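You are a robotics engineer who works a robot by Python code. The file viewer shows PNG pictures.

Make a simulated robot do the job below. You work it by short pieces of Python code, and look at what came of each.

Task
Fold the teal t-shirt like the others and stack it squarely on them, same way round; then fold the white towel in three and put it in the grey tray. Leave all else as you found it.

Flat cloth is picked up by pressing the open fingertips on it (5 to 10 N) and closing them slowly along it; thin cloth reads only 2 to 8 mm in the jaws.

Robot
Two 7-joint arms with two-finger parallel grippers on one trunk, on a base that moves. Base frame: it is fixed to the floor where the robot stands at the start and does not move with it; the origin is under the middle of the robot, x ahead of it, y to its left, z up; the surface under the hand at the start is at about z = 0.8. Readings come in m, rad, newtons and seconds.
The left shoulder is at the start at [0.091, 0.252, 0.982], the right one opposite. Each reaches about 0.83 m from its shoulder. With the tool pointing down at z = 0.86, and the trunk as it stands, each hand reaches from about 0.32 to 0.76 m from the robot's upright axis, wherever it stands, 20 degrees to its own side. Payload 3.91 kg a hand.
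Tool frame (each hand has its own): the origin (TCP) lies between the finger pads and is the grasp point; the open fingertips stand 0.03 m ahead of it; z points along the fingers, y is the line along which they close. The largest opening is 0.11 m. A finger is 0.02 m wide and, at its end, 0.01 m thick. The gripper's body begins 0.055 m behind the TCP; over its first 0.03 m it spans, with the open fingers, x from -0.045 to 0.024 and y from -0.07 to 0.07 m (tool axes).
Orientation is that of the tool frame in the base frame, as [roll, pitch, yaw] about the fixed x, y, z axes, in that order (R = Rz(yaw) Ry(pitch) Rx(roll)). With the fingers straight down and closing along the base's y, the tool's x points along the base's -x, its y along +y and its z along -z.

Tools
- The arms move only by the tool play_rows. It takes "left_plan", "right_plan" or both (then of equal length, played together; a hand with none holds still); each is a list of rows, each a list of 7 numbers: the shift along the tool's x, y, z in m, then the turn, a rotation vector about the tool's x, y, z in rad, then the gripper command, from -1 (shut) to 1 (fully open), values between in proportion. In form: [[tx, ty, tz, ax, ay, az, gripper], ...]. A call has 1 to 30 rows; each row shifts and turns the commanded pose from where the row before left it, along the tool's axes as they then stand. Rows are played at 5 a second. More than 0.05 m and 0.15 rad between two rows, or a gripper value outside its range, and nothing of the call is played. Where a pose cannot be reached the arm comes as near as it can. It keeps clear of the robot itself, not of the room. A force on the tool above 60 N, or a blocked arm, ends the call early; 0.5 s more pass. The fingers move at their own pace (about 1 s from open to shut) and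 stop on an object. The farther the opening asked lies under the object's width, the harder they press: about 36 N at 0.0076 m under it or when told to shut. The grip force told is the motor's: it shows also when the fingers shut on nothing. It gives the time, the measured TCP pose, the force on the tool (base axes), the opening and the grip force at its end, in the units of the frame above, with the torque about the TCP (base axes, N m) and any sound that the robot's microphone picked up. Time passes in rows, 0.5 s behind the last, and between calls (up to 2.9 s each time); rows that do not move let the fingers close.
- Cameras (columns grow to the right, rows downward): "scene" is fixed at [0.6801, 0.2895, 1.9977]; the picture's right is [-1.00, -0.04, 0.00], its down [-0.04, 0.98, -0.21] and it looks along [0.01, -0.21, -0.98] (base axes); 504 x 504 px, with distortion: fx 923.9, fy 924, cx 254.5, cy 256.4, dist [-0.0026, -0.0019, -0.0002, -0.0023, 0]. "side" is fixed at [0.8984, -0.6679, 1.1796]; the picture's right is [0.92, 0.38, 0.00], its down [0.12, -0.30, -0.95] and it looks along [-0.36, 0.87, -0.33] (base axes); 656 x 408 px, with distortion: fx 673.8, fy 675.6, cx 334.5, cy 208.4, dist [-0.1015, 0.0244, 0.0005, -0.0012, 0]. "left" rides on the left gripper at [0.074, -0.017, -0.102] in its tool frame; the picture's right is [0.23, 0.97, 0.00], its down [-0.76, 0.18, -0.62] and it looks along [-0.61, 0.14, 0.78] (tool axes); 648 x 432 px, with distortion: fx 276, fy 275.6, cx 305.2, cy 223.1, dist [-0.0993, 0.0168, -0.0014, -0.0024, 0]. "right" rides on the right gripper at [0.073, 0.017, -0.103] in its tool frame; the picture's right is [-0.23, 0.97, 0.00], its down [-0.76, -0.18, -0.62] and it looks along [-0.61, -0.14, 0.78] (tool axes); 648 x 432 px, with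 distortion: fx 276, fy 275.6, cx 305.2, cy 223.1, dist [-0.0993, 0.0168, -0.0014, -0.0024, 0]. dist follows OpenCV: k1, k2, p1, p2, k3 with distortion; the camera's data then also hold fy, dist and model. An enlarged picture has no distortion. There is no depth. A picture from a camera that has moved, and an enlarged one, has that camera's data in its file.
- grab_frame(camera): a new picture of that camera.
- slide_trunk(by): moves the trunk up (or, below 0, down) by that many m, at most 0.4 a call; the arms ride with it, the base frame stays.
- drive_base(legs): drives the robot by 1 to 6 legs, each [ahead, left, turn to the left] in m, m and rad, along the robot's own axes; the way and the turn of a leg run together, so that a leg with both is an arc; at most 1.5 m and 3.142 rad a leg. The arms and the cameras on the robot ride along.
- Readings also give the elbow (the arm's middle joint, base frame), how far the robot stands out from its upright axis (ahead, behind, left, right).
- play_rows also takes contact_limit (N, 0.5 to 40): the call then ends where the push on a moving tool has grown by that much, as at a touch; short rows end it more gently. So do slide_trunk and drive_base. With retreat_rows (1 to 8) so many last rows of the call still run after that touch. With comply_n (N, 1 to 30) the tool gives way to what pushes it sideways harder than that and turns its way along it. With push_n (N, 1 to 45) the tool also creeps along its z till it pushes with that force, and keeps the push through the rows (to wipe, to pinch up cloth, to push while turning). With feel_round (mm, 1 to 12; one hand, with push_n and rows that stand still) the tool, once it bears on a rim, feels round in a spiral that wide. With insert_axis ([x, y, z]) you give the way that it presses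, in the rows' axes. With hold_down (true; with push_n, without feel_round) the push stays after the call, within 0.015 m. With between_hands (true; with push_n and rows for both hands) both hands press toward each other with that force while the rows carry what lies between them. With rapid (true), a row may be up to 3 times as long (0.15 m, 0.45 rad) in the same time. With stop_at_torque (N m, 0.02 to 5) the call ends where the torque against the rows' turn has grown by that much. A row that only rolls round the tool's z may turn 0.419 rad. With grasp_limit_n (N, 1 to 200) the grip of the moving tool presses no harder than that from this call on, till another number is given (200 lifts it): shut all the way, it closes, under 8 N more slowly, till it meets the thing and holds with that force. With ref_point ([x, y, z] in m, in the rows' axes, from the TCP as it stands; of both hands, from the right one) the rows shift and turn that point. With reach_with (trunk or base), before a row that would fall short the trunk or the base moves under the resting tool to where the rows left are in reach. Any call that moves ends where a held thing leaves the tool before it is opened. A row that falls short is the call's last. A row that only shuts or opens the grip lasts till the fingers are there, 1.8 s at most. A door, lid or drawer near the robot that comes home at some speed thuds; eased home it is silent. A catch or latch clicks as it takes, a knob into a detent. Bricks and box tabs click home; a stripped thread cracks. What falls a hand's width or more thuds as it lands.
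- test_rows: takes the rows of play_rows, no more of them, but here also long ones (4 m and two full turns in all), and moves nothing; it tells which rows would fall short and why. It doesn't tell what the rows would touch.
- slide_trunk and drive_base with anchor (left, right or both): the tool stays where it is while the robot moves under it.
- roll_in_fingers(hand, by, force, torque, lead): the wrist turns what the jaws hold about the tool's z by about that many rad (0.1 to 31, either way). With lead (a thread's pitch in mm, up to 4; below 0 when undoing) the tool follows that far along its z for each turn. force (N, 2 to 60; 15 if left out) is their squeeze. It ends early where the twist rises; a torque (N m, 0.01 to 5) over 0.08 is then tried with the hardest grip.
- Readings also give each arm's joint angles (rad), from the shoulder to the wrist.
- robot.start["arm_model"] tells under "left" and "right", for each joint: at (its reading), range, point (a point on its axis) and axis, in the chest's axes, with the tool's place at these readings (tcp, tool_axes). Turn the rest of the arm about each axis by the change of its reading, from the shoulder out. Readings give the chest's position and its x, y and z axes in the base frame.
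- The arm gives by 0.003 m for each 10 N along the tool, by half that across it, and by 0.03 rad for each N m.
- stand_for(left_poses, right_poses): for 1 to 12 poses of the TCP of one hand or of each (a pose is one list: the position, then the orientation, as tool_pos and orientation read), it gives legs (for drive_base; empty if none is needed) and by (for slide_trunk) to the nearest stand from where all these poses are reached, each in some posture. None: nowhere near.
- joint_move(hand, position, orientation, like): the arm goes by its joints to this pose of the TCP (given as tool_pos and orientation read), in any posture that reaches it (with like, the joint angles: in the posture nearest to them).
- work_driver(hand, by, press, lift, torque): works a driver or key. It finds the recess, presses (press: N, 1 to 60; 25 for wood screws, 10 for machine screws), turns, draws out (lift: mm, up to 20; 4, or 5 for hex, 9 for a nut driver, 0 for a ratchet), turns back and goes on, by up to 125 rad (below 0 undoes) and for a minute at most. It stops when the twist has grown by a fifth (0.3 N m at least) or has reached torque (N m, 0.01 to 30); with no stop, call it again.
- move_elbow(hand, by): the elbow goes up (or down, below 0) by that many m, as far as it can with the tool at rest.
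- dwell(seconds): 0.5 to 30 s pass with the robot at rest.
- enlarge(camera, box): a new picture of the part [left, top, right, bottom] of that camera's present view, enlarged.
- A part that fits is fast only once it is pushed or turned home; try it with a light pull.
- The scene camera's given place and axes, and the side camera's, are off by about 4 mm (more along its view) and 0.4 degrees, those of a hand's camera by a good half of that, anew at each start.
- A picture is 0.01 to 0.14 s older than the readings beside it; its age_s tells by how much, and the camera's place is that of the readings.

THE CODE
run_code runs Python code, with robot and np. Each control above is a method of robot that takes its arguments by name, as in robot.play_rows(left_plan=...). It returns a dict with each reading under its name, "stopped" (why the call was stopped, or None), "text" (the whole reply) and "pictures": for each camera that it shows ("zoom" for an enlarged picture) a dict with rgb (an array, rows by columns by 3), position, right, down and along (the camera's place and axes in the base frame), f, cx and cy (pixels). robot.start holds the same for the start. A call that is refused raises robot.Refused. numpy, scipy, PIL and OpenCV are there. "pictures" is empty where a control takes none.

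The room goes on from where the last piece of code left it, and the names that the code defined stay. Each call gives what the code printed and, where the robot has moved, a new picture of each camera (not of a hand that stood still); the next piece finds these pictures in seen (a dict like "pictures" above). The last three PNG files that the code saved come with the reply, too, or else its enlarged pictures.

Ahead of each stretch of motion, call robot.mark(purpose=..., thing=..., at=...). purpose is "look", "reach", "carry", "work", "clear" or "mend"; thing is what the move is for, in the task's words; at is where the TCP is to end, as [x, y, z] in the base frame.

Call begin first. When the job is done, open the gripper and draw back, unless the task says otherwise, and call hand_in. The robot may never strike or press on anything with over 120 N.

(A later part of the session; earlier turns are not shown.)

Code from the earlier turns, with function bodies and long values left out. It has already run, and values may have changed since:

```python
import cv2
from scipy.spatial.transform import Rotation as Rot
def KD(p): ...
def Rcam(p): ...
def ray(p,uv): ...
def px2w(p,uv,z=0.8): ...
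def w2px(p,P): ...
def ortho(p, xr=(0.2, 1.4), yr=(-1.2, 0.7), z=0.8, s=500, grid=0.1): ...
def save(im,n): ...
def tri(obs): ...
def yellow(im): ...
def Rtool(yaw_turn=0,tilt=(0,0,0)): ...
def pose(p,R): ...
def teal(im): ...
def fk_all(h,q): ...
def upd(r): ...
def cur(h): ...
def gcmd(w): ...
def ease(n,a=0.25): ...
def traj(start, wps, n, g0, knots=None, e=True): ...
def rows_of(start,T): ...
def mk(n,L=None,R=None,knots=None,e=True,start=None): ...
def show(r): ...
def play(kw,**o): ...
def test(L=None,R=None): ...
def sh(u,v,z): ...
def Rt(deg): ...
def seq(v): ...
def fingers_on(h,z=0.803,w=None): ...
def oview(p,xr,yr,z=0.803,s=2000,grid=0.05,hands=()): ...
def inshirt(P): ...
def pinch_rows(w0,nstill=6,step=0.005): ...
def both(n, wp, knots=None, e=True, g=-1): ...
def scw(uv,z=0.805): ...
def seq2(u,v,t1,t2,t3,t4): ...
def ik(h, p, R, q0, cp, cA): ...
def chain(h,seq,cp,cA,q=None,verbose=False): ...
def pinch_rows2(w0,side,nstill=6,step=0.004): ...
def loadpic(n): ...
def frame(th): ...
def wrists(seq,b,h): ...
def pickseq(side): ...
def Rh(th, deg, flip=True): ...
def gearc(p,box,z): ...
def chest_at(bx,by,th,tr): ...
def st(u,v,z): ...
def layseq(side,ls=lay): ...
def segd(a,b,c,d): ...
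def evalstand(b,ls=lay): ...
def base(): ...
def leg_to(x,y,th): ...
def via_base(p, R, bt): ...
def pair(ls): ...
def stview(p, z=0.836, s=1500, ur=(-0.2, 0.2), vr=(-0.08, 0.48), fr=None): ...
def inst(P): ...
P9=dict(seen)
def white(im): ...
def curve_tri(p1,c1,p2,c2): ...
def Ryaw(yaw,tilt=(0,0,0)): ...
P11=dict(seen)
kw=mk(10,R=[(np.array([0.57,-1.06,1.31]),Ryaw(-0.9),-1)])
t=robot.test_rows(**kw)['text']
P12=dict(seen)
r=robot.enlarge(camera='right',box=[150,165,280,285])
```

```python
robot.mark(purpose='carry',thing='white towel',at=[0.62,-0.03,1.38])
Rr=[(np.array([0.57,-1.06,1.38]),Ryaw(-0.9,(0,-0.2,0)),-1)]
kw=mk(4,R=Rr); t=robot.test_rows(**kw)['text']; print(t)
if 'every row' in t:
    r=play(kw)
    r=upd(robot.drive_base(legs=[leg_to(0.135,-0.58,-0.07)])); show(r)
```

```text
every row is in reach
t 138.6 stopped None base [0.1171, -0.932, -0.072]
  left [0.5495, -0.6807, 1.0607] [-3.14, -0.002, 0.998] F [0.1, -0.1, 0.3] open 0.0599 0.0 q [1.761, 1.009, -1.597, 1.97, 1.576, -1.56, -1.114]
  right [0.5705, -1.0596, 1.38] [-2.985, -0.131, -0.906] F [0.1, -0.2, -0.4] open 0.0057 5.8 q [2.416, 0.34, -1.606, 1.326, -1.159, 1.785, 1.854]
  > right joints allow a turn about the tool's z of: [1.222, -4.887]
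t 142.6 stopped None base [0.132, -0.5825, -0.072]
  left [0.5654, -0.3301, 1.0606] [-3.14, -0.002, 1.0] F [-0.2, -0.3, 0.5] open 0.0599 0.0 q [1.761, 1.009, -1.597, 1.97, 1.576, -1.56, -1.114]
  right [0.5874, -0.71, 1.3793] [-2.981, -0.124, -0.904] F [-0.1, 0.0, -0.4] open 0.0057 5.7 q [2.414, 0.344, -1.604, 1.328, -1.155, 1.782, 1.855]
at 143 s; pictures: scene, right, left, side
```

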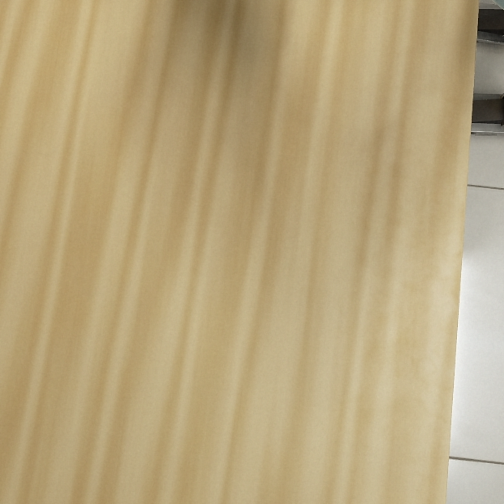

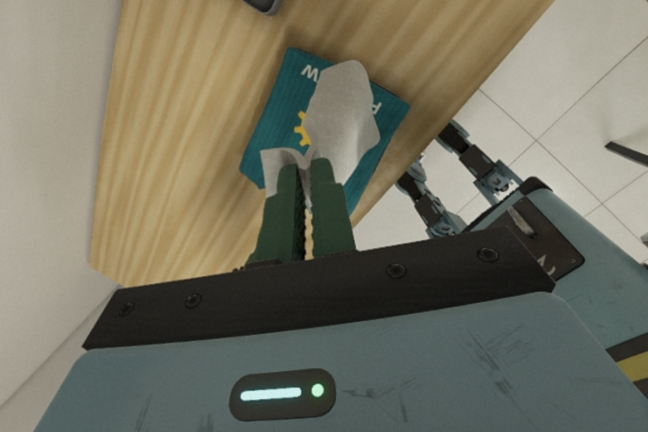

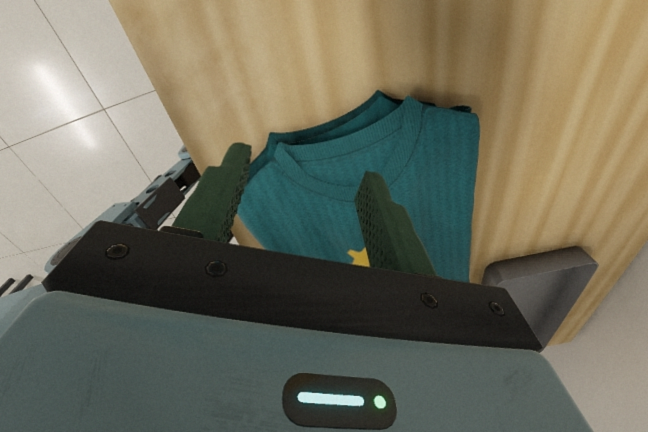

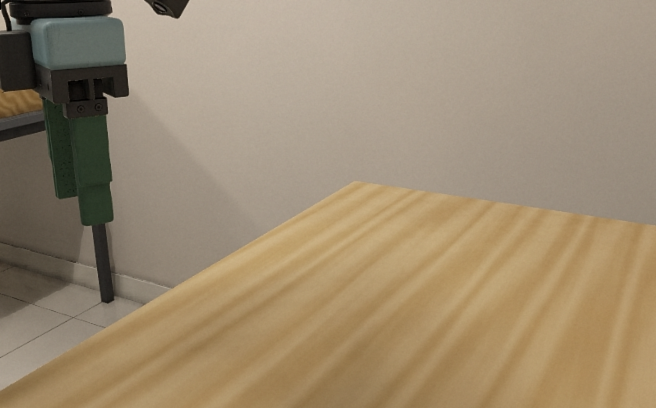

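```python
P13=dict(seen)
r=robot.enlarge(camera='left',box=[220,70,500,290]); P13['zl']=r['pictures']['zoom']; save(cv2.resize(P13['zl']['rgb'],None,fx=1.6,fy=1.6,interpolation=cv2.INTER_CUBIC),'z1')
r=robot.enlarge(camera='right',box=[225,30,425,230]); P13['zr']=r['pictures']['zoom']; save(cv2.resize(P13['zr']['rgb'],None,fx=1.6,fy=1.6,interpolation=cv2.INTER_CUBIC),'z2')
save(np.vstack([stview(P13['zl'],0.848,1300),stview(P13['zr'],0.848,1300)]),'b')
print(tri([(seen['left'],(478,116)),(seen['right'],(240,168)),(P12['zs'],(129,366))]))
X,res=tri([(seen['left'],(409,97)),(P12['zs'],(212,399))]); print('far HPS',inst(X[None]),X[2],res)
X,res=tri([(seen['left'],(278,143)),(P9['left'],(39,164))]); print('near HPS',inst(X[None]),X[2],res)
X,res=tri([(seen['left'],(478,116)),(seen['right'],(240,168)),(P12['zs'],(129,366))]); print('far corner',inst(X[None]),X[2],res)
```

```text
(array([ 0.73836256, -0.40323591,  0.86432742]), [array([-1.7,  1.2]), array([-1.3,  0.4]), array([ 1.7, -1.3])])
far HPS [[0.1012 0.3448]] 0.8475019354562402 [array([-0.2,  0. ]), array([-0.1,  0.1])]
near HPS [[-0.0544  0.3521]] 0.8401069362290362 [array([ 1.3, -1.4]), array([0.6, 1.7])]
far corner [[0.1643 0.3016]] 0.8643274176697407 [array([-1.7,  1.2]), array([-1.3,  0.4]), array([ 1.7, -1.3])]
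at 147 s; pictures: z1.png, z2.png, b.png
```

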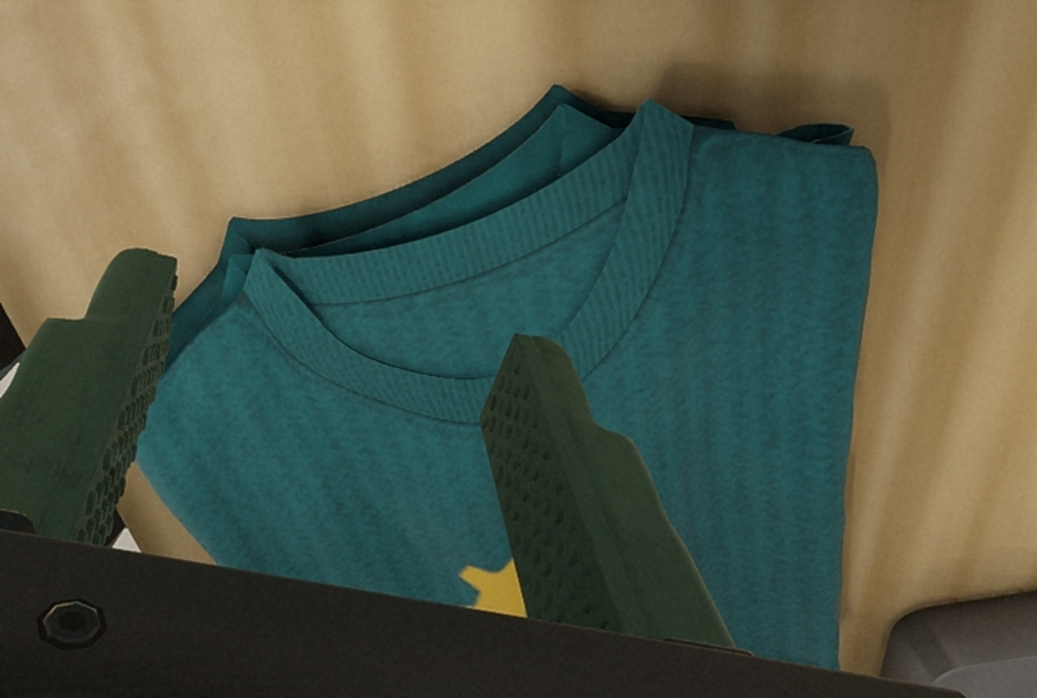

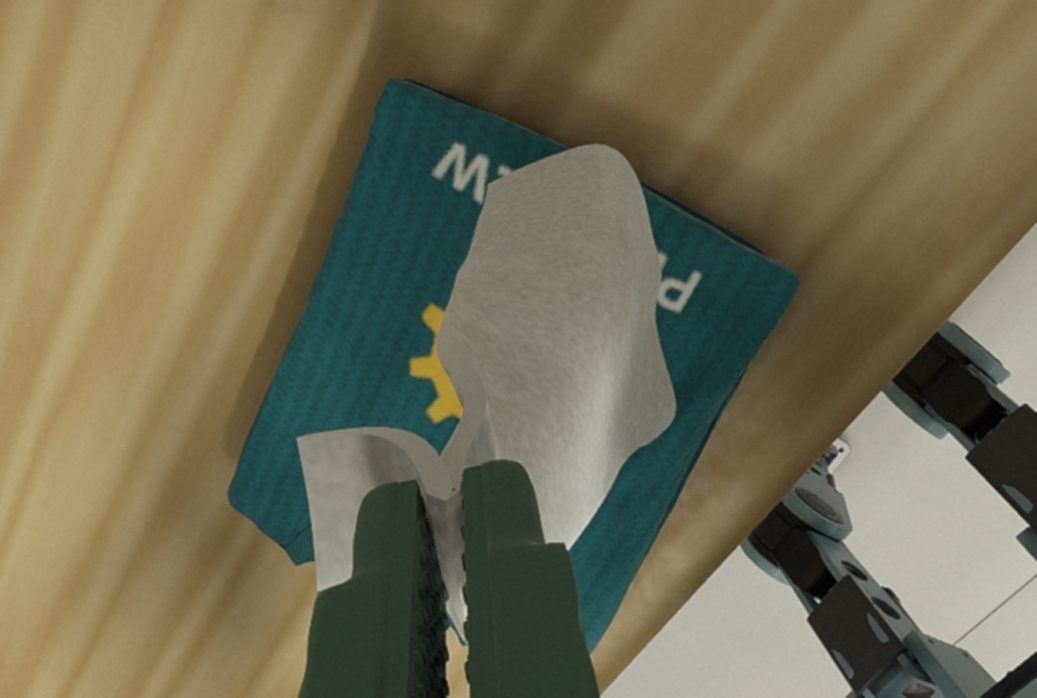

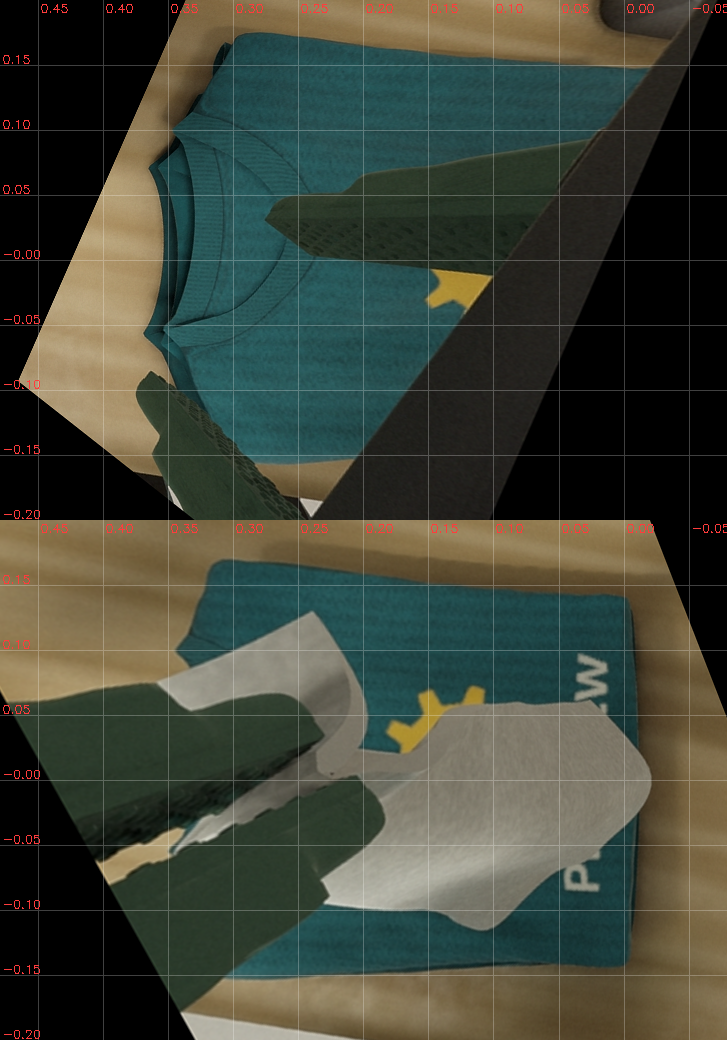

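```python
r=upd(robot.drive_base(legs=[leg_to(0.12,0.10,-0.07)])); show(r)
```

```text
t 153.8 stopped None base [0.1176, 0.0977, -0.07]
  left [0.5516, 0.35, 1.0603] [-3.14, -0.002, 0.998] F [0.1, 0.1, 0.1] open 0.0599 0.0 q [1.761, 1.009, -1.597, 1.97, 1.576, -1.56, -1.114]
  right [0.5722, -0.0292, 1.3793] [-2.981, -0.124, -0.906] F [-0.1, 0.3, 0.1] open 0.0057 6.0 q [2.414, 0.344, -1.604, 1.328, -1.155, 1.782, 1.855]
at 154 s; pictures: scene, right, left, side
```

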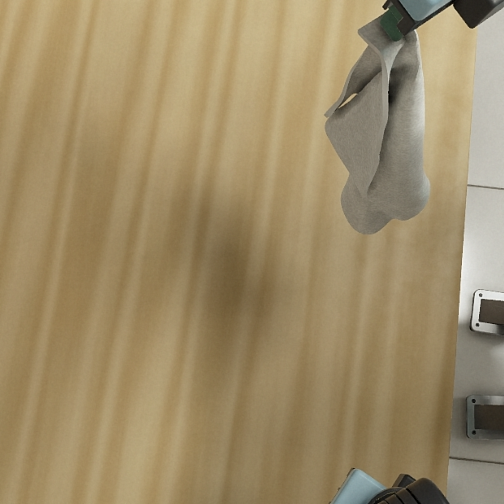

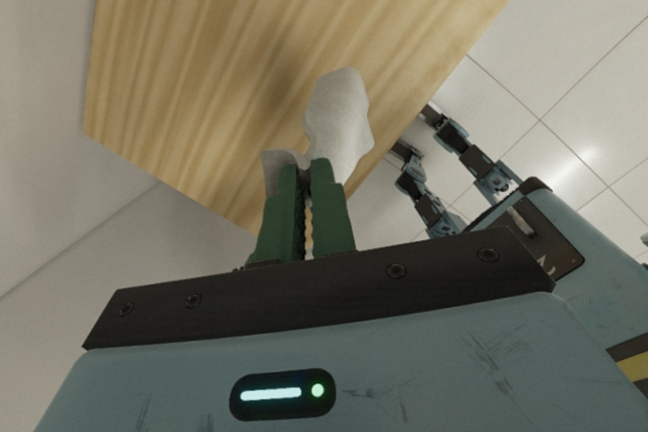

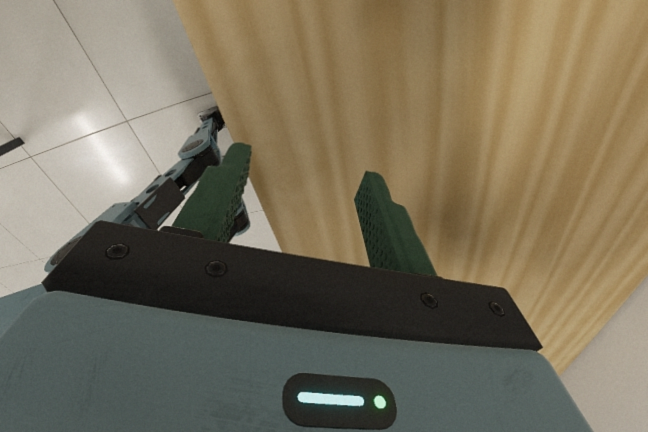

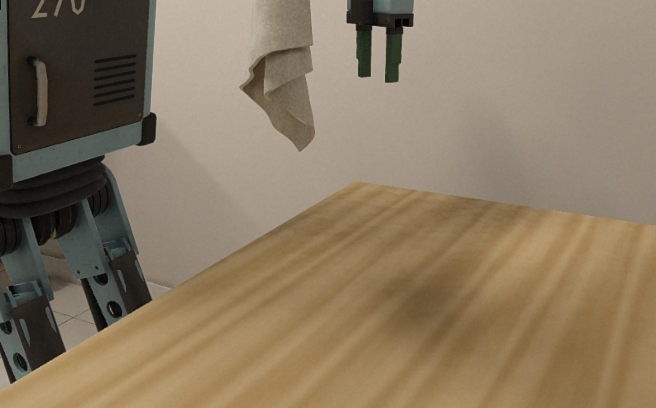

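```python
P14=dict(seen)
r=robot.enlarge(camera='scene',box=[265,10,495,240]); P14['zc']=r['pictures']['zoom']; save(cv2.resize(P14['zc']['rgb'],None,fx=1.8,fy=1.8,interpolation=cv2.INTER_CUBIC),'z1')
r=robot.enlarge(camera='side',box=[210,0,350,160]); P14['zs']=r['pictures']['zoom']; save(cv2.resize(P14['zs']['rgb'],None,fx=1.8,fy=1.8,interpolation=cv2.INTER_CUBIC),'z2')
r=robot.enlarge(camera='right',box=[250,55,400,215]); P14['zr']=r['pictures']['zoom']; save(cv2.resize(P14['zr']['rgb'],None,fx=1.5,fy=1.5,interpolation=cv2.INTER_CUBIC),'z3')
for uv in [(300,151),(241,88),(313,69),(312,43)]:
    d=ray(seen['side'],[uv])[0]; o=seen['side']['position']
    Ps=[o+d*(y-o[1])/d[1] for y in (-0.09,-0.03,0.03)]
    print(uv,np.round(Ps,3).tolist(),w2px(seen['scene'],Ps).round(0).tolist())
```

```text
(300, 151) [[0.622, -0.09, 1.019], [0.594, -0.03, 1.002], [0.565, 0.03, 0.985]] [[319.0, 110.0], [342.0, 167.0], [365.0, 223.0]]
(241, 88) [[0.559, -0.09, 1.076], [0.524, -0.03, 1.066], [0.489, 0.03, 1.055]] [[383.0, 92.0], [414.0, 151.0], [445.0, 210.0]]
(313, 69) [[0.637, -0.09, 1.099], [0.61, -0.03, 1.09], [0.583, 0.03, 1.082]] [[310.0, 81.0], [334.0, 140.0], [359.0, 199.0]]
(312, 43) [[0.636, -0.09, 1.122], [0.609, -0.03, 1.117], [0.582, 0.03, 1.111]] [[312.0, 72.0], [337.0, 131.0], [363.0, 192.0]]
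at 155 s; pictures: z1.png, z2.png, z3.png
```

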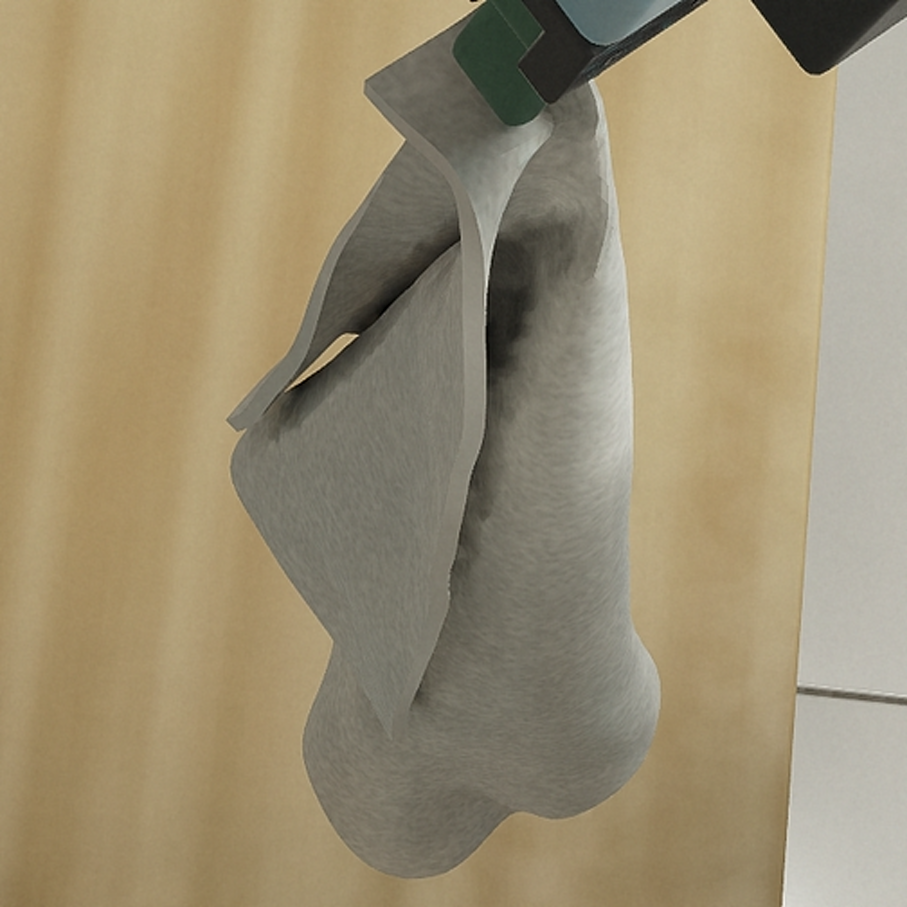

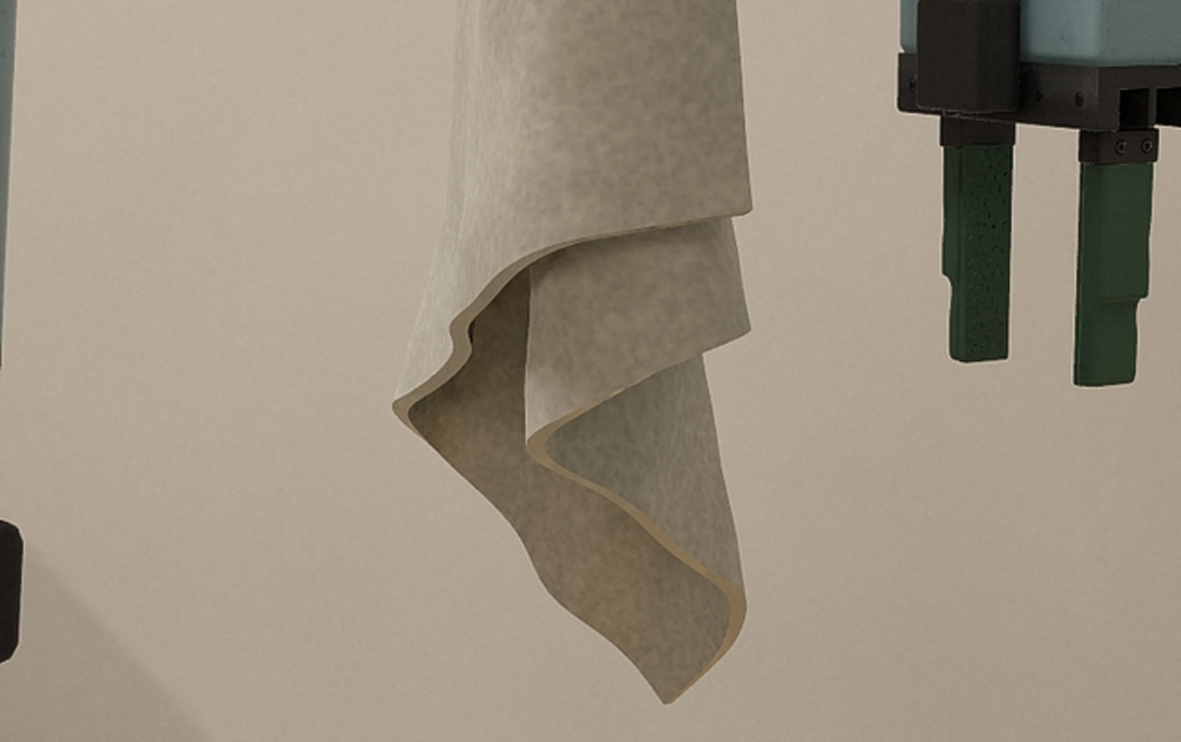

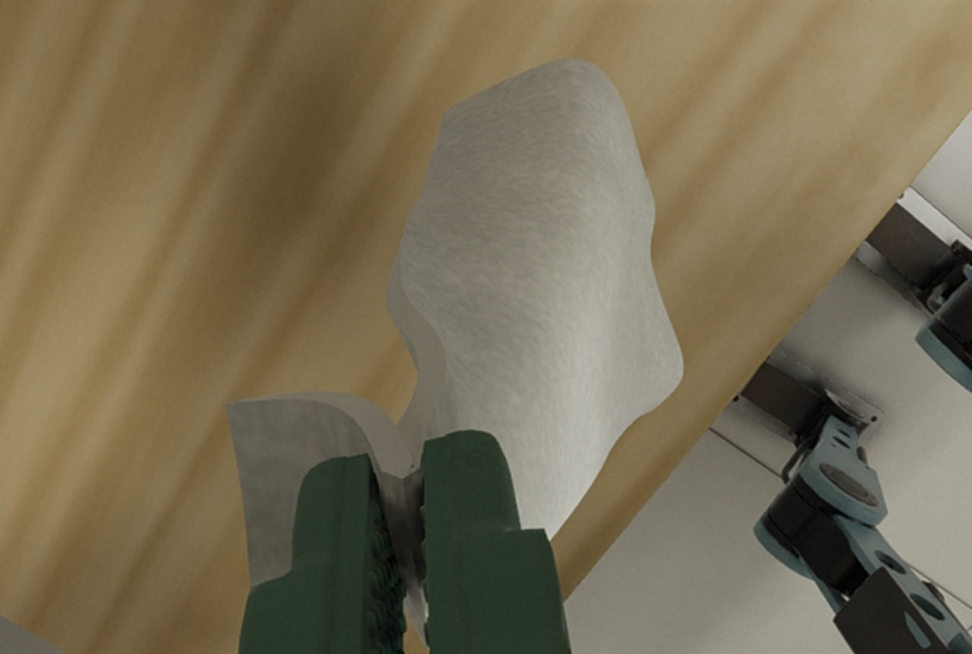

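```python
def Raxes(zt,xt):
    zt=np.array(zt,float); zt/=np.linalg.norm(zt); xt=np.array(xt,float); xt-=zt*(xt@zt); xt/=np.linalg.norm(xt)
    return Rot.from_matrix(np.c_[xt,np.cross(zt,xt),zt])
for z in (1.07,1.09,1.11,1.13): print(px2w(P14['zc'],[(220,411)],z).round(3))
print('C3',tri([(P14['zc'],(127,235)),(P14['zs'],(417,118))]))
print('fold',tri([(P14['zc'],(129,258)),(P14['zs'],(416,183))]))
print('lobe',tri([(P14['zc'],(215,485)),(P14['zs'],(414,336))]))
print('lobe2',tri([(P14['zc'],(366,395)),(P14['zs'],(219,226))]))
Rg=Raxes([0.35,-0.93,0],[0,0,-1]); C4=np.array([0.573,0.03,1.105])
pre=C4-0.11*Rg.apply([0,0,1])
g5=gcmd(0.05)
robot.mark(purpose='reach',thing='white towel',at=list(C4))
Lr=[(pre,Rg,g5)]
kw=mk(17,L=Lr); t=robot.test_rows(**kw)['text']; print(t)
test(L=[(pre,Rg,g5),(C4,Rg,g5),(np.array([0.58,0.15,1.15]),Raxes([0.2,-0.7,-0.7],[0,0.7,-0.7]),-1),(np.array([0.6,0.2,1.15]),Ryaw(1.5),-1)])
if 'every row' in t: r=play(kw)
```

```text
[[0.575 0.025 1.07 ]]
[[0.577 0.03  1.09 ]]
[[0.579 0.036 1.11 ]]
[[0.581 0.042 1.13 ]]
C3 (array([ 0.62175028, -0.04587177,  1.11591568]), [array([ 4.8, -2.1]), array([6.1, 1.3])])
fold (array([ 0.61944751, -0.04367734,  1.09071048]), [array([ 3.5, -1.6]), array([4.6, 0.9])])
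lobe (array([0.57207104, 0.04679073, 1.00779203]), [array([-5.1,  1.9]), array([-5.7, -1.1])])
lobe2 (array([0.499723  , 0.00864772, 1.05860491]), [array([ 6.7, -3.7]), array([7.9, 2.2])])
every row is in reach
every row is in reach
t 159.0 stopped None base [0.1176, 0.0977, -0.07]
  left [0.5349, 0.1332, 1.1053] [-1.464, 1.569, -2.675] F [-0.7, 1.9, 2.1] open 0.051 0.0 q [1.045, 0.958, -1.248, 2.168, 2.016, 0.005, -0.909]
  right [0.5722, -0.0297, 1.3793] [-2.981, -0.124, -0.906] F [0.0, -0.1, 0.0] open 0.0057 5.8 q [2.416, 0.344, -1.602, 1.328, -1.155, 1.782, 1.855]
  > left joints allow a turn about the tool's z of: [6.283, -4.712]
at 159 s; pictures: scene, left, side
```

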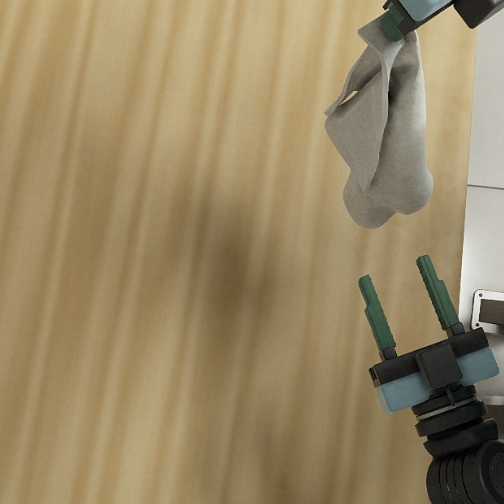

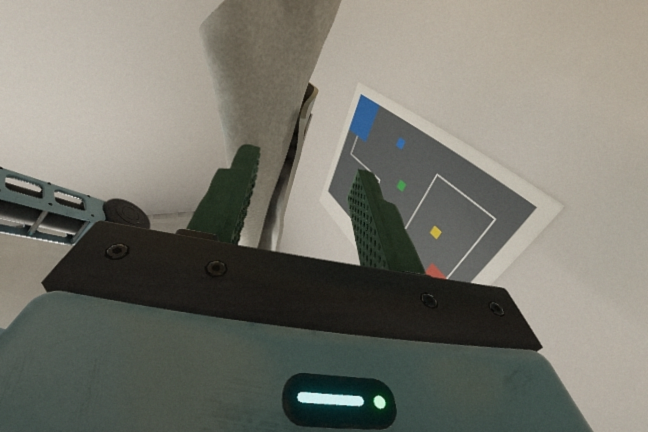

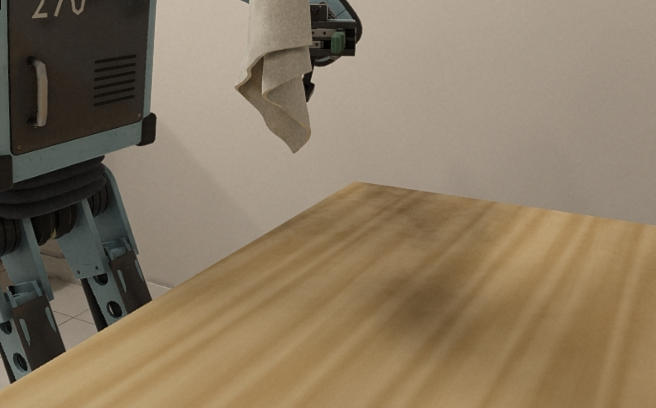

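```python
P15=dict(seen)
r=robot.enlarge(camera='left',box=[230,50,370,260]); P15['zl']=r['pictures']['zoom']; save(cv2.resize(P15['zl']['rgb'],None,fx=2,fy=2,interpolation=cv2.INTER_CUBIC),'z1')
r=robot.enlarge(camera='scene',box=[305,100,475,300]); P15['zc']=r['pictures']['zoom']; save(cv2.resize(P15['zc']['rgb'],None,fx=1.8,fy=1.8,interpolation=cv2.INTER_CUBIC),'z2')
r=robot.enlarge(camera='left',box=[270,70,340,170]); P15['zl2']=r['pictures']['zoom']; save(cv2.resize(P15['zl2']['rgb'],None,fx=2,fy=2,interpolation=cv2.INTER_CUBIC),'z3')
```

```text
at 159 s; pictures: z1.png, z2.png, z3.png
```

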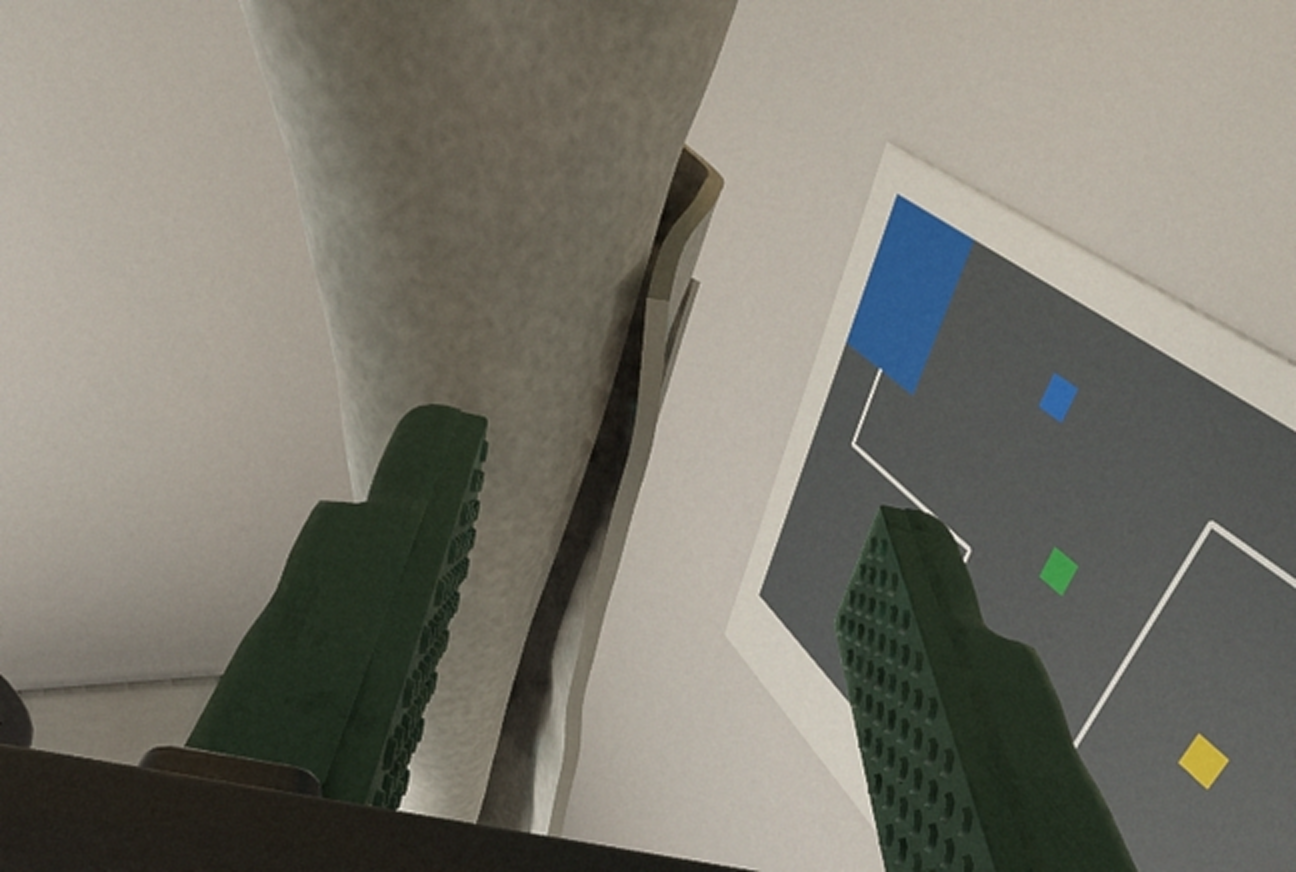

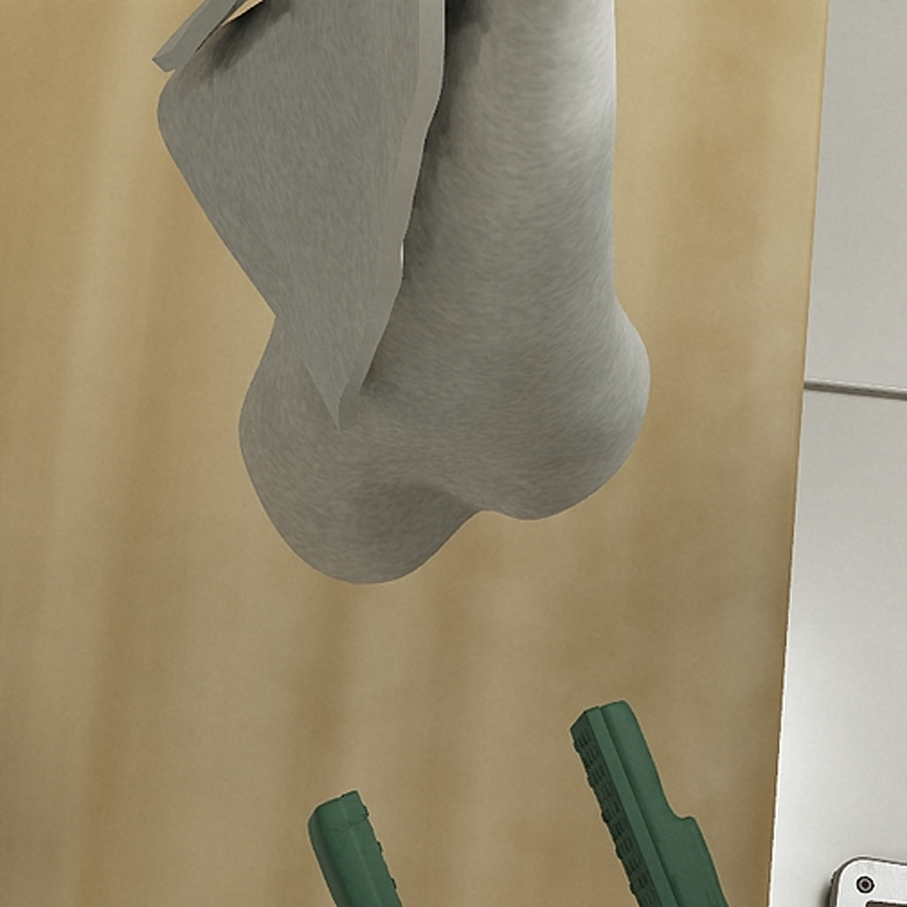

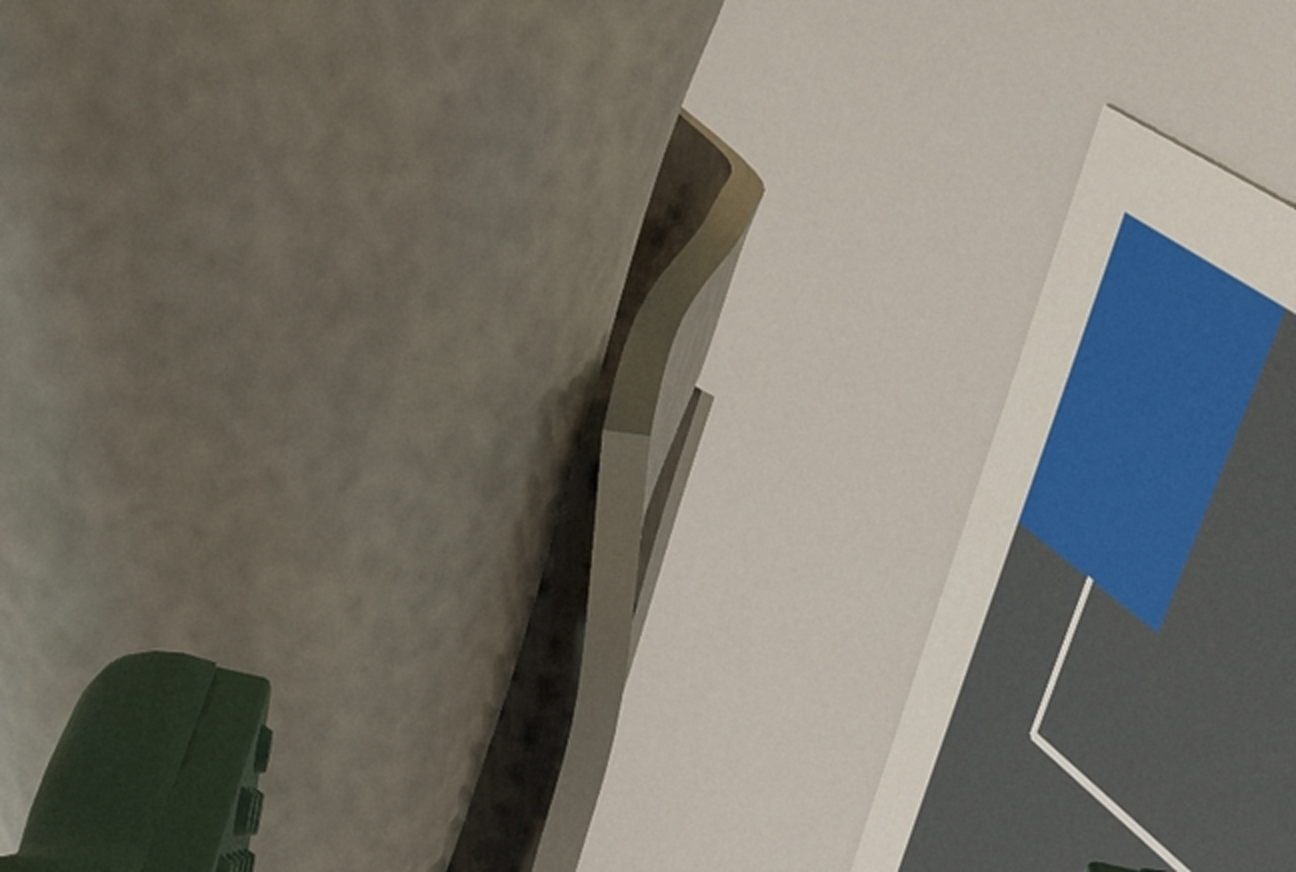

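```python
# calibrate the scene zoom against the left fingertips
f=fingers_on('left'); print([w2px(P15['zc'],c).round(0).tolist() for c in f])
print([w2px(P15['zl'],c).round(0).tolist() for c in f])
X,res=tri([(P15['zl2'],(313,217)),(P15['zc'],(189,238))]); print('C4',X,res)
print('fold',tri([(P15['zl2'],(380,95)),(P15['zc'],(88,65))]))
print('C3',tri([(P15['zl2'],(352,196)),(P15['zc'],(88,36))]))
E=curve_tri(P15['zl'],[(328,150),(324,190),(314,240),(300,300),(288,350),(285,390)],P15['zc'],[(189,238),(200,205),(217,160),(222,120),(234,70),(239,30),(238,0)]); print(E)
for uv in [(310,117),(306,75),(290,100),(236,87),(296,153)]: pass
print('lobe',tri([(P15['zc'],(205,324)),(seen['side'],(308,122))]),tri([(P15['zc'],(361,210)),(seen['side'],(235,87))]))
```

```text
[[[338.0, 397.0], [329.0, 408.0], [353.0, 400.0], [362.0, 389.0]], [[214.0, 438.0], [208.0, 448.0], [184.0, 456.0], [190.0, 446.0]]]
[[[241.0, 292.0], [250.0, 226.0], [211.0, 218.0], [204.0, 285.0]], [[415.0, 326.0], [439.0, 267.0], [474.0, 274.0], [448.0, 332.0]]]
C4 [0.57411963 0.02712119 1.09683049] [array([24. ,  0.6]), array([10.3, -3.9])]
fold (array([ 0.61672049, -0.0465714 ,  1.09143035]), [array([15.8,  0.6]), array([ 8.5, -3.8])])
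C3 (array([ 0.61804855, -0.04979715,  1.1165239 ]), [array([17.3,  0.6]), array([10.2, -4.4])])
[[5.7430e-01 1.5500e-02 1.1012e+00 1.0000e-04]
 [5.7530e-01 1.7800e-02 1.1169e+00 1.0000e-04]
 [5.7580e-01 1.8300e-02 1.1399e+00 1.0000e-04]
 [5.7650e-01 1.6600e-02 1.1731e+00 0.0000e+00]
 [5.7850e-01 1.1500e-02 1.2083e+00 0.0000e+00]
 [5.8060e-01 1.4900e-02 1.2343e+00 0.0000e+00]]
lobe (array([0.56495348, 0.04581231, 1.0174825 ]), [array([-7.4,  2.8]), array([-2.8, -0.6])]) (array([0.49997374, 0.00192031, 1.06019922]), [array([ 5.3, -3. ]), array([2.1, 0.6])])
at 159 s; pictures: none, as the robot has not moved
```

```python
def shifted(p,dx,dy): q=dict(p); q['cx']=p['cx']+dx; q['cy']=p['cy']+dy; return q
print(P15['zl']['f'],P15['zl2']['f'],P15['zc']['f'])
zl=shifted(P15['zl'],-2.5,-12); zc=shifted(P15['zc'],-10.5,-1)
print('C4',tri([(zl,(328,150)),(zc,(189,238))]))
print('fold',tri([(zl,(361,91)),(zc,(88,65))]))
print('C3',tri([(zl,(348,141)),(zc,(88,36))]))
E=curve_tri(zl,[(328,150),(325,190),(315,240),(301,300),(288,350),(285,390),(278,412)],zc,[(189,238),(200,205),(217,160),(222,120),(234,70),(239,30),(238,0)])
p,R=cur('left')
print(np.c_[E,R.inv().apply(E[:,:3]-p).round(4)])
# lobe silhouette as tool-y at the depth 3 cm behind the edge
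for uv in [(321,140),(305,200),(290,245),(272,300),(255,350),(241,405)]:
    d=R.inv().apply(ray(zl,[uv])[0]); o=R.inv().apply(zl['position']-p); print(uv,(o+d*(0.14-o[2])/d[2]).round(4))
```

```text
551.1 1149.5 2325.2
C4 (array([0.57244021, 0.02937267, 1.10067644]), [array([5.7, 0.1]), array([ 5.1, -2. ])])
fold (array([ 0.61511818, -0.0433969 ,  1.09602324]), [array([2.3, 0.1]), array([ 2.6, -1.2])])
C3 (array([ 0.61675078, -0.04616786,  1.12212782]), [array([3.2, 0.1]), array([ 3.9, -1.8])])
[[ 5.7260e-01  2.3800e-02  1.1029e+00  1.0000e-04  2.4000e-03 -3.2000e-03
   1.1570e-01]
 [ 5.7390e-01  2.6900e-02  1.1180e+00  1.0000e-04 -1.2700e-02 -9.0000e-04
   1.1320e-01]
 [ 5.7470e-01  2.7100e-02  1.1409e+00  0.0000e+00 -3.5600e-02 -2.0000e-04
   1.1330e-01]
 [ 5.7500e-01  2.6600e-02  1.1730e+00  0.0000e+00 -6.7700e-02 -1.0000e-04
   1.1390e-01]
 [ 5.7650e-01  2.2300e-02  1.2074e+00  0.0000e+00 -1.0210e-01 -3.0000e-04
   1.1850e-01]
 [ 5.7910e-01  2.4600e-02  1.2339e+00  0.0000e+00 -1.2860e-01  2.9000e-03
   1.1720e-01]
 [ 5.7960e-01  2.1700e-02  1.2542e+00  0.0000e+00 -1.4890e-01  2.3000e-03
   1.2010e-01]]
(321, 140) [-0.0021 -0.0054  0.14  ]
(305, 200) [-0.0303 -0.0067  0.14  ]
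(290, 245) [-0.0545 -0.0093  0.14  ]
(272, 300) [-0.0882 -0.0127  0.14  ]
(255, 350) [-0.1235 -0.0166  0.14  ]
(241, 405) [-0.168  -0.0189  0.14  ]
at 159 s; pictures: none, as the robot has not moved
```

```python
pL0,RL0=cur('left')
def lt(x,y,z): return pL0+RL0.apply([x,y,z])
g26=gcmd(0.026)
r=play(mk(7,L=[(lt(-0.09,0.006,0.035),RL0,g26),(lt(-0.118,0.008,0.072),RL0,g26)]))
r=robot.enlarge(camera='left',box=[220,60,400,240]); P15['a']=r['pictures']['zoom']; save(cv2.resize(P15['a']['rgb'],None,fx=1.6,fy=1.6,interpolation=cv2.INTER_CUBIC),'z1')
r=robot.enlarge(camera='scene',box=[305,20,485,220]); P15['b']=r['pictures']['zoom']; save(cv2.resize(P15['b']['rgb'],None,fx=1.8,fy=1.8,interpolation=cv2.INTER_CUBIC),'z2')
```

```text
t 160.9 stopped None base [0.1176, 0.0977, -0.07]
  left [0.5662, 0.068, 1.2226] [-0.529, 1.568, -1.74] F [-1.0, 2.1, 2.0] open 0.0259 0.0 q [1.81, 0.778, -1.745, 2.114, 2.506, 0.232, -0.944]
  right [0.5721, -0.0296, 1.3793] [-2.981, -0.124, -0.906] F [0.4, 0.4, -0.1] open 0.0057 5.2 q [2.412, 0.344, -1.604, 1.328, -1.155, 1.782, 1.855]
  > left joints allow a turn about the tool's z of: [2.967, -4.363]
at 161 s; pictures: scene, left, side, z1.png, z2.png
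```

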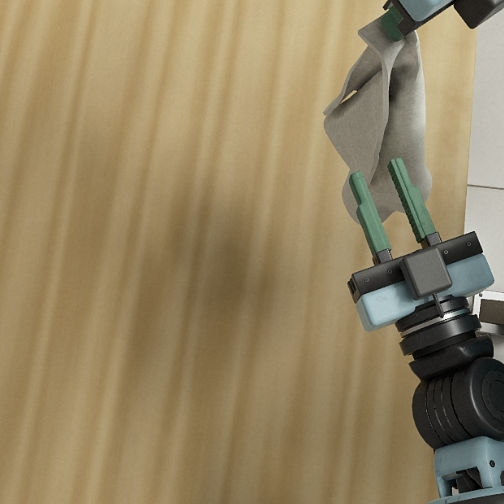

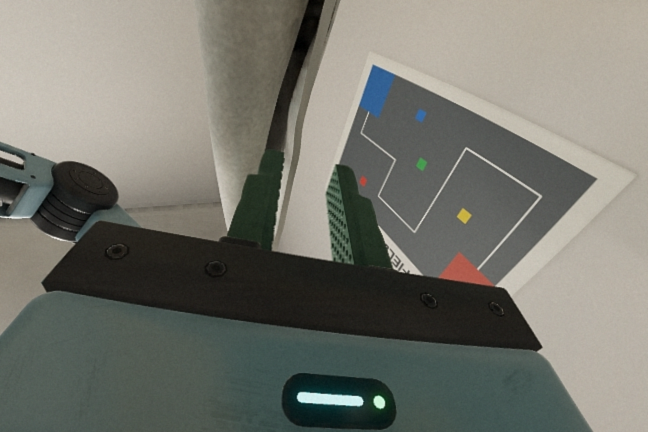

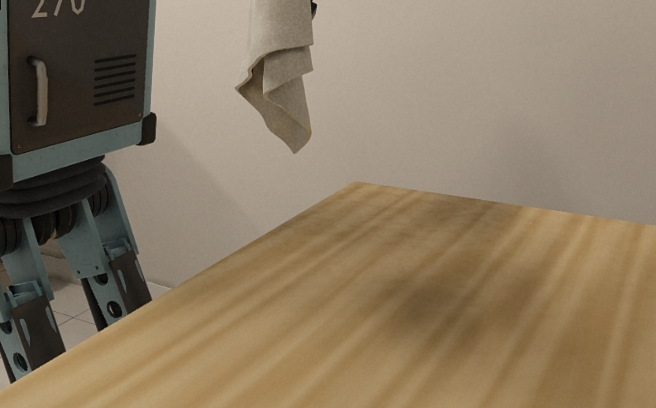

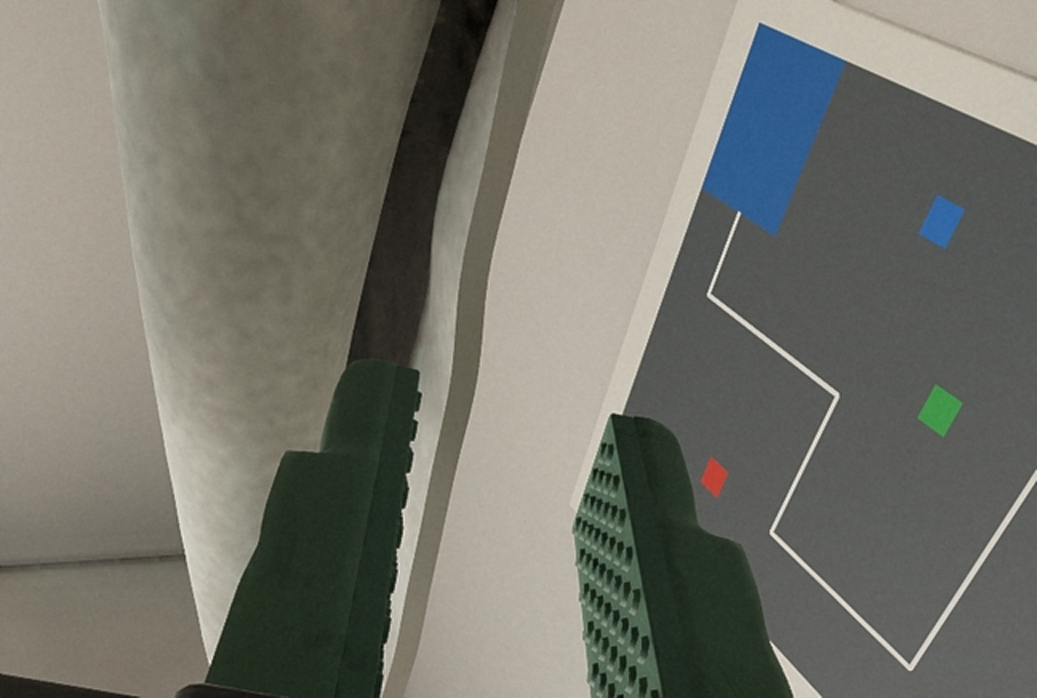

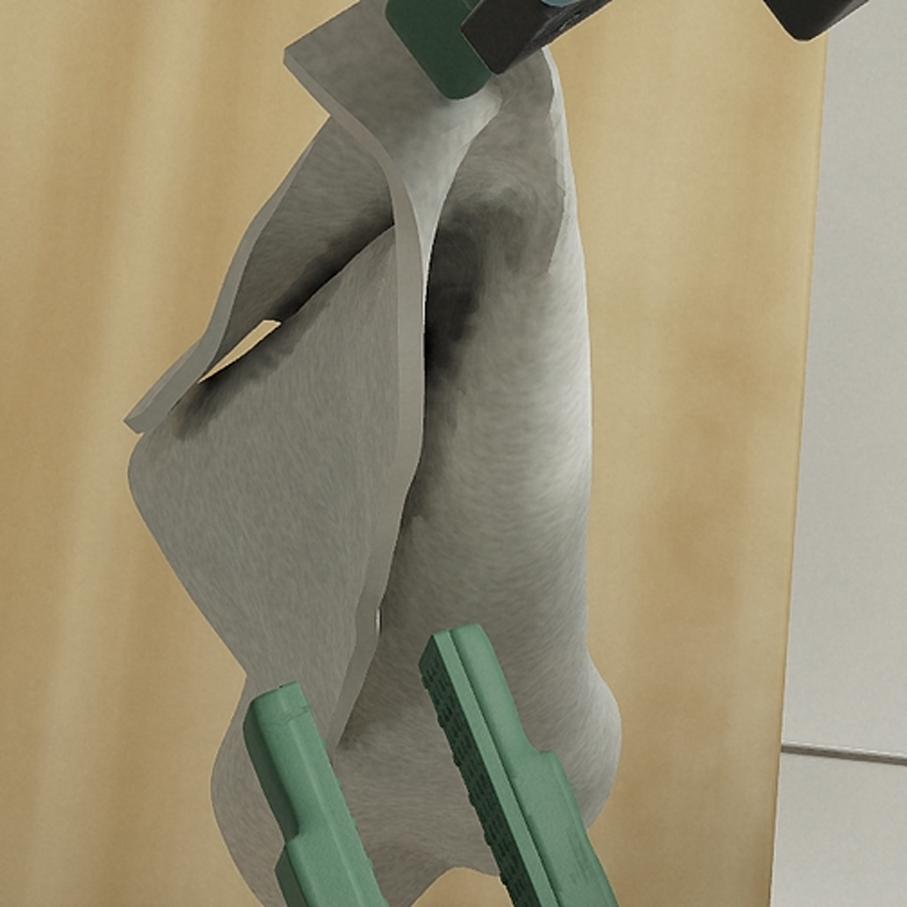

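```python
zc=shifted(P15['b'],-10.5,-1)
f=fingers_on('left'); print([(w2px(zc,c)*1.8).round(0).tolist() for c in f])
def inlt(P): return RL0.inv().apply(np.atleast_2d(P)-pL0).round(4)
pr_,Rr_=cur('right'); tipR=pr_+Rr_.apply([0,0,0.03]); print('right tips',tipR,(w2px(zc,tipR)*1.8).round(0))
for z in (1.28,1.30,1.32): 
    X=px2w(zc,[(402/1.8,200/1.8)],z); print('bend',X.round(3),inlt(X),np.linalg.norm(X[0]-[0.5724,0.029,1.1007]))
for uv in [(410,300),(410,440),(385,540),(365,640)]:
    print(uv,[inlt(px2w(zc,[np.array(uv)/1.8],z))[0].tolist() for z in (1.16,1.19,1.22,1.25)])
print('hinge',[inlt(px2w(zc,[np.array(uv)/1.8],z))[0].tolist() for uv,z in (((390,228),1.27),((280,322),1.19),((140,440),1.10))])
```

```text
[[[452.0, 630.0], [437.0, 661.0], [485.0, 646.0], [501.0, 614.0]], [[325.0, 671.0], [312.0, 701.0], [264.0, 717.0], [275.0, 686.0]]]
right tips [ 0.57813505 -0.0295234   1.3499134 ] [[481.  37.]]
bend [[ 0.582 -0.031  1.28 ]] [[-0.1746 -0.0145  0.1702]] 0.18931134638497316
bend [[ 0.584 -0.022  1.3  ]] [[-0.1947 -0.0088  0.1628]] 0.20609587218745565
bend [[ 0.587 -0.013  1.32 ]] [[-0.2147 -0.0031  0.1554]] 0.22380103574918547
(410, 300) [[-0.0546, -0.0423, 0.1926], [-0.0846, -0.034, 0.1823], [-0.1146, -0.0257, 0.172], [-0.1446, -0.0174, 0.1617]]
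(410, 440) [[-0.0546, -0.0315, 0.163], [-0.0846, -0.0236, 0.1537], [-0.1146, -0.0157, 0.1445], [-0.1447, -0.0078, 0.1353]]
(385, 540) [[-0.0546, -0.0189, 0.1438], [-0.0847, -0.0114, 0.1352], [-0.1147, -0.004, 0.1267], [-0.1447, 0.0035, 0.1181]]
(365, 640) [[-0.0547, -0.0074, 0.1244], [-0.0847, -0.0003, 0.1166], [-0.1147, 0.0067, 0.1087], [-0.1447, 0.0138, 0.1008]]
hinge [[-0.1646, -0.0133, 0.1694], [-0.0847, -0.0071, 0.1862], [0.0053, 0.0107, 0.2007]]
at 161 s; pictures: none, as the robot has not moved
```

```python
r=play(mk(14,L=[(lt(-0.116,0.008,0.122),RL0,g26),(lt(-0.09,0.010,0.123),RL0,g26),(lt(-0.03,0.012,0.120),RL0,g26)],knots=np.array([0,5,8,14])/14,e=False))
r=robot.enlarge(camera='left',box=[220,60,400,270]); P15['a']=r['pictures']['zoom']; save(cv2.resize(P15['a']['rgb'],None,fx=1.6,fy=1.6,interpolation=cv2.INTER_CUBIC),'z1')
r=robot.enlarge(camera='scene',box=[295,50,475,250]); P15['b']=r['pictures']['zoom']; save(cv2.resize(P15['b']['rgb'],None,fx=1.8,fy=1.8,interpolation=cv2.INTER_CUBIC),'z2')
```

```text
t 164.2 stopped None base [0.1176, 0.0977, -0.07]
  left [0.5889, 0.0257, 1.1359] [2.686, 1.568, 1.476] F [-0.8, 1.9, 1.9] open 0.0259 0.0 q [1.499, 0.625, -1.628, 1.92, 2.313, 0.208, -0.986]
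  right [0.572, -0.0296, 1.3796] [-2.981, -0.124, -0.906] F [0.4, 0.2, -0.1] open 0.0057 6.3 q [2.414, 0.344, -1.604, 1.328, -1.155, 1.782, 1.855]
  > left joints allow a turn about the tool's z of: [2.793, -4.538]
at 164 s; pictures: scene, left, side, z1.png, z2.png
```

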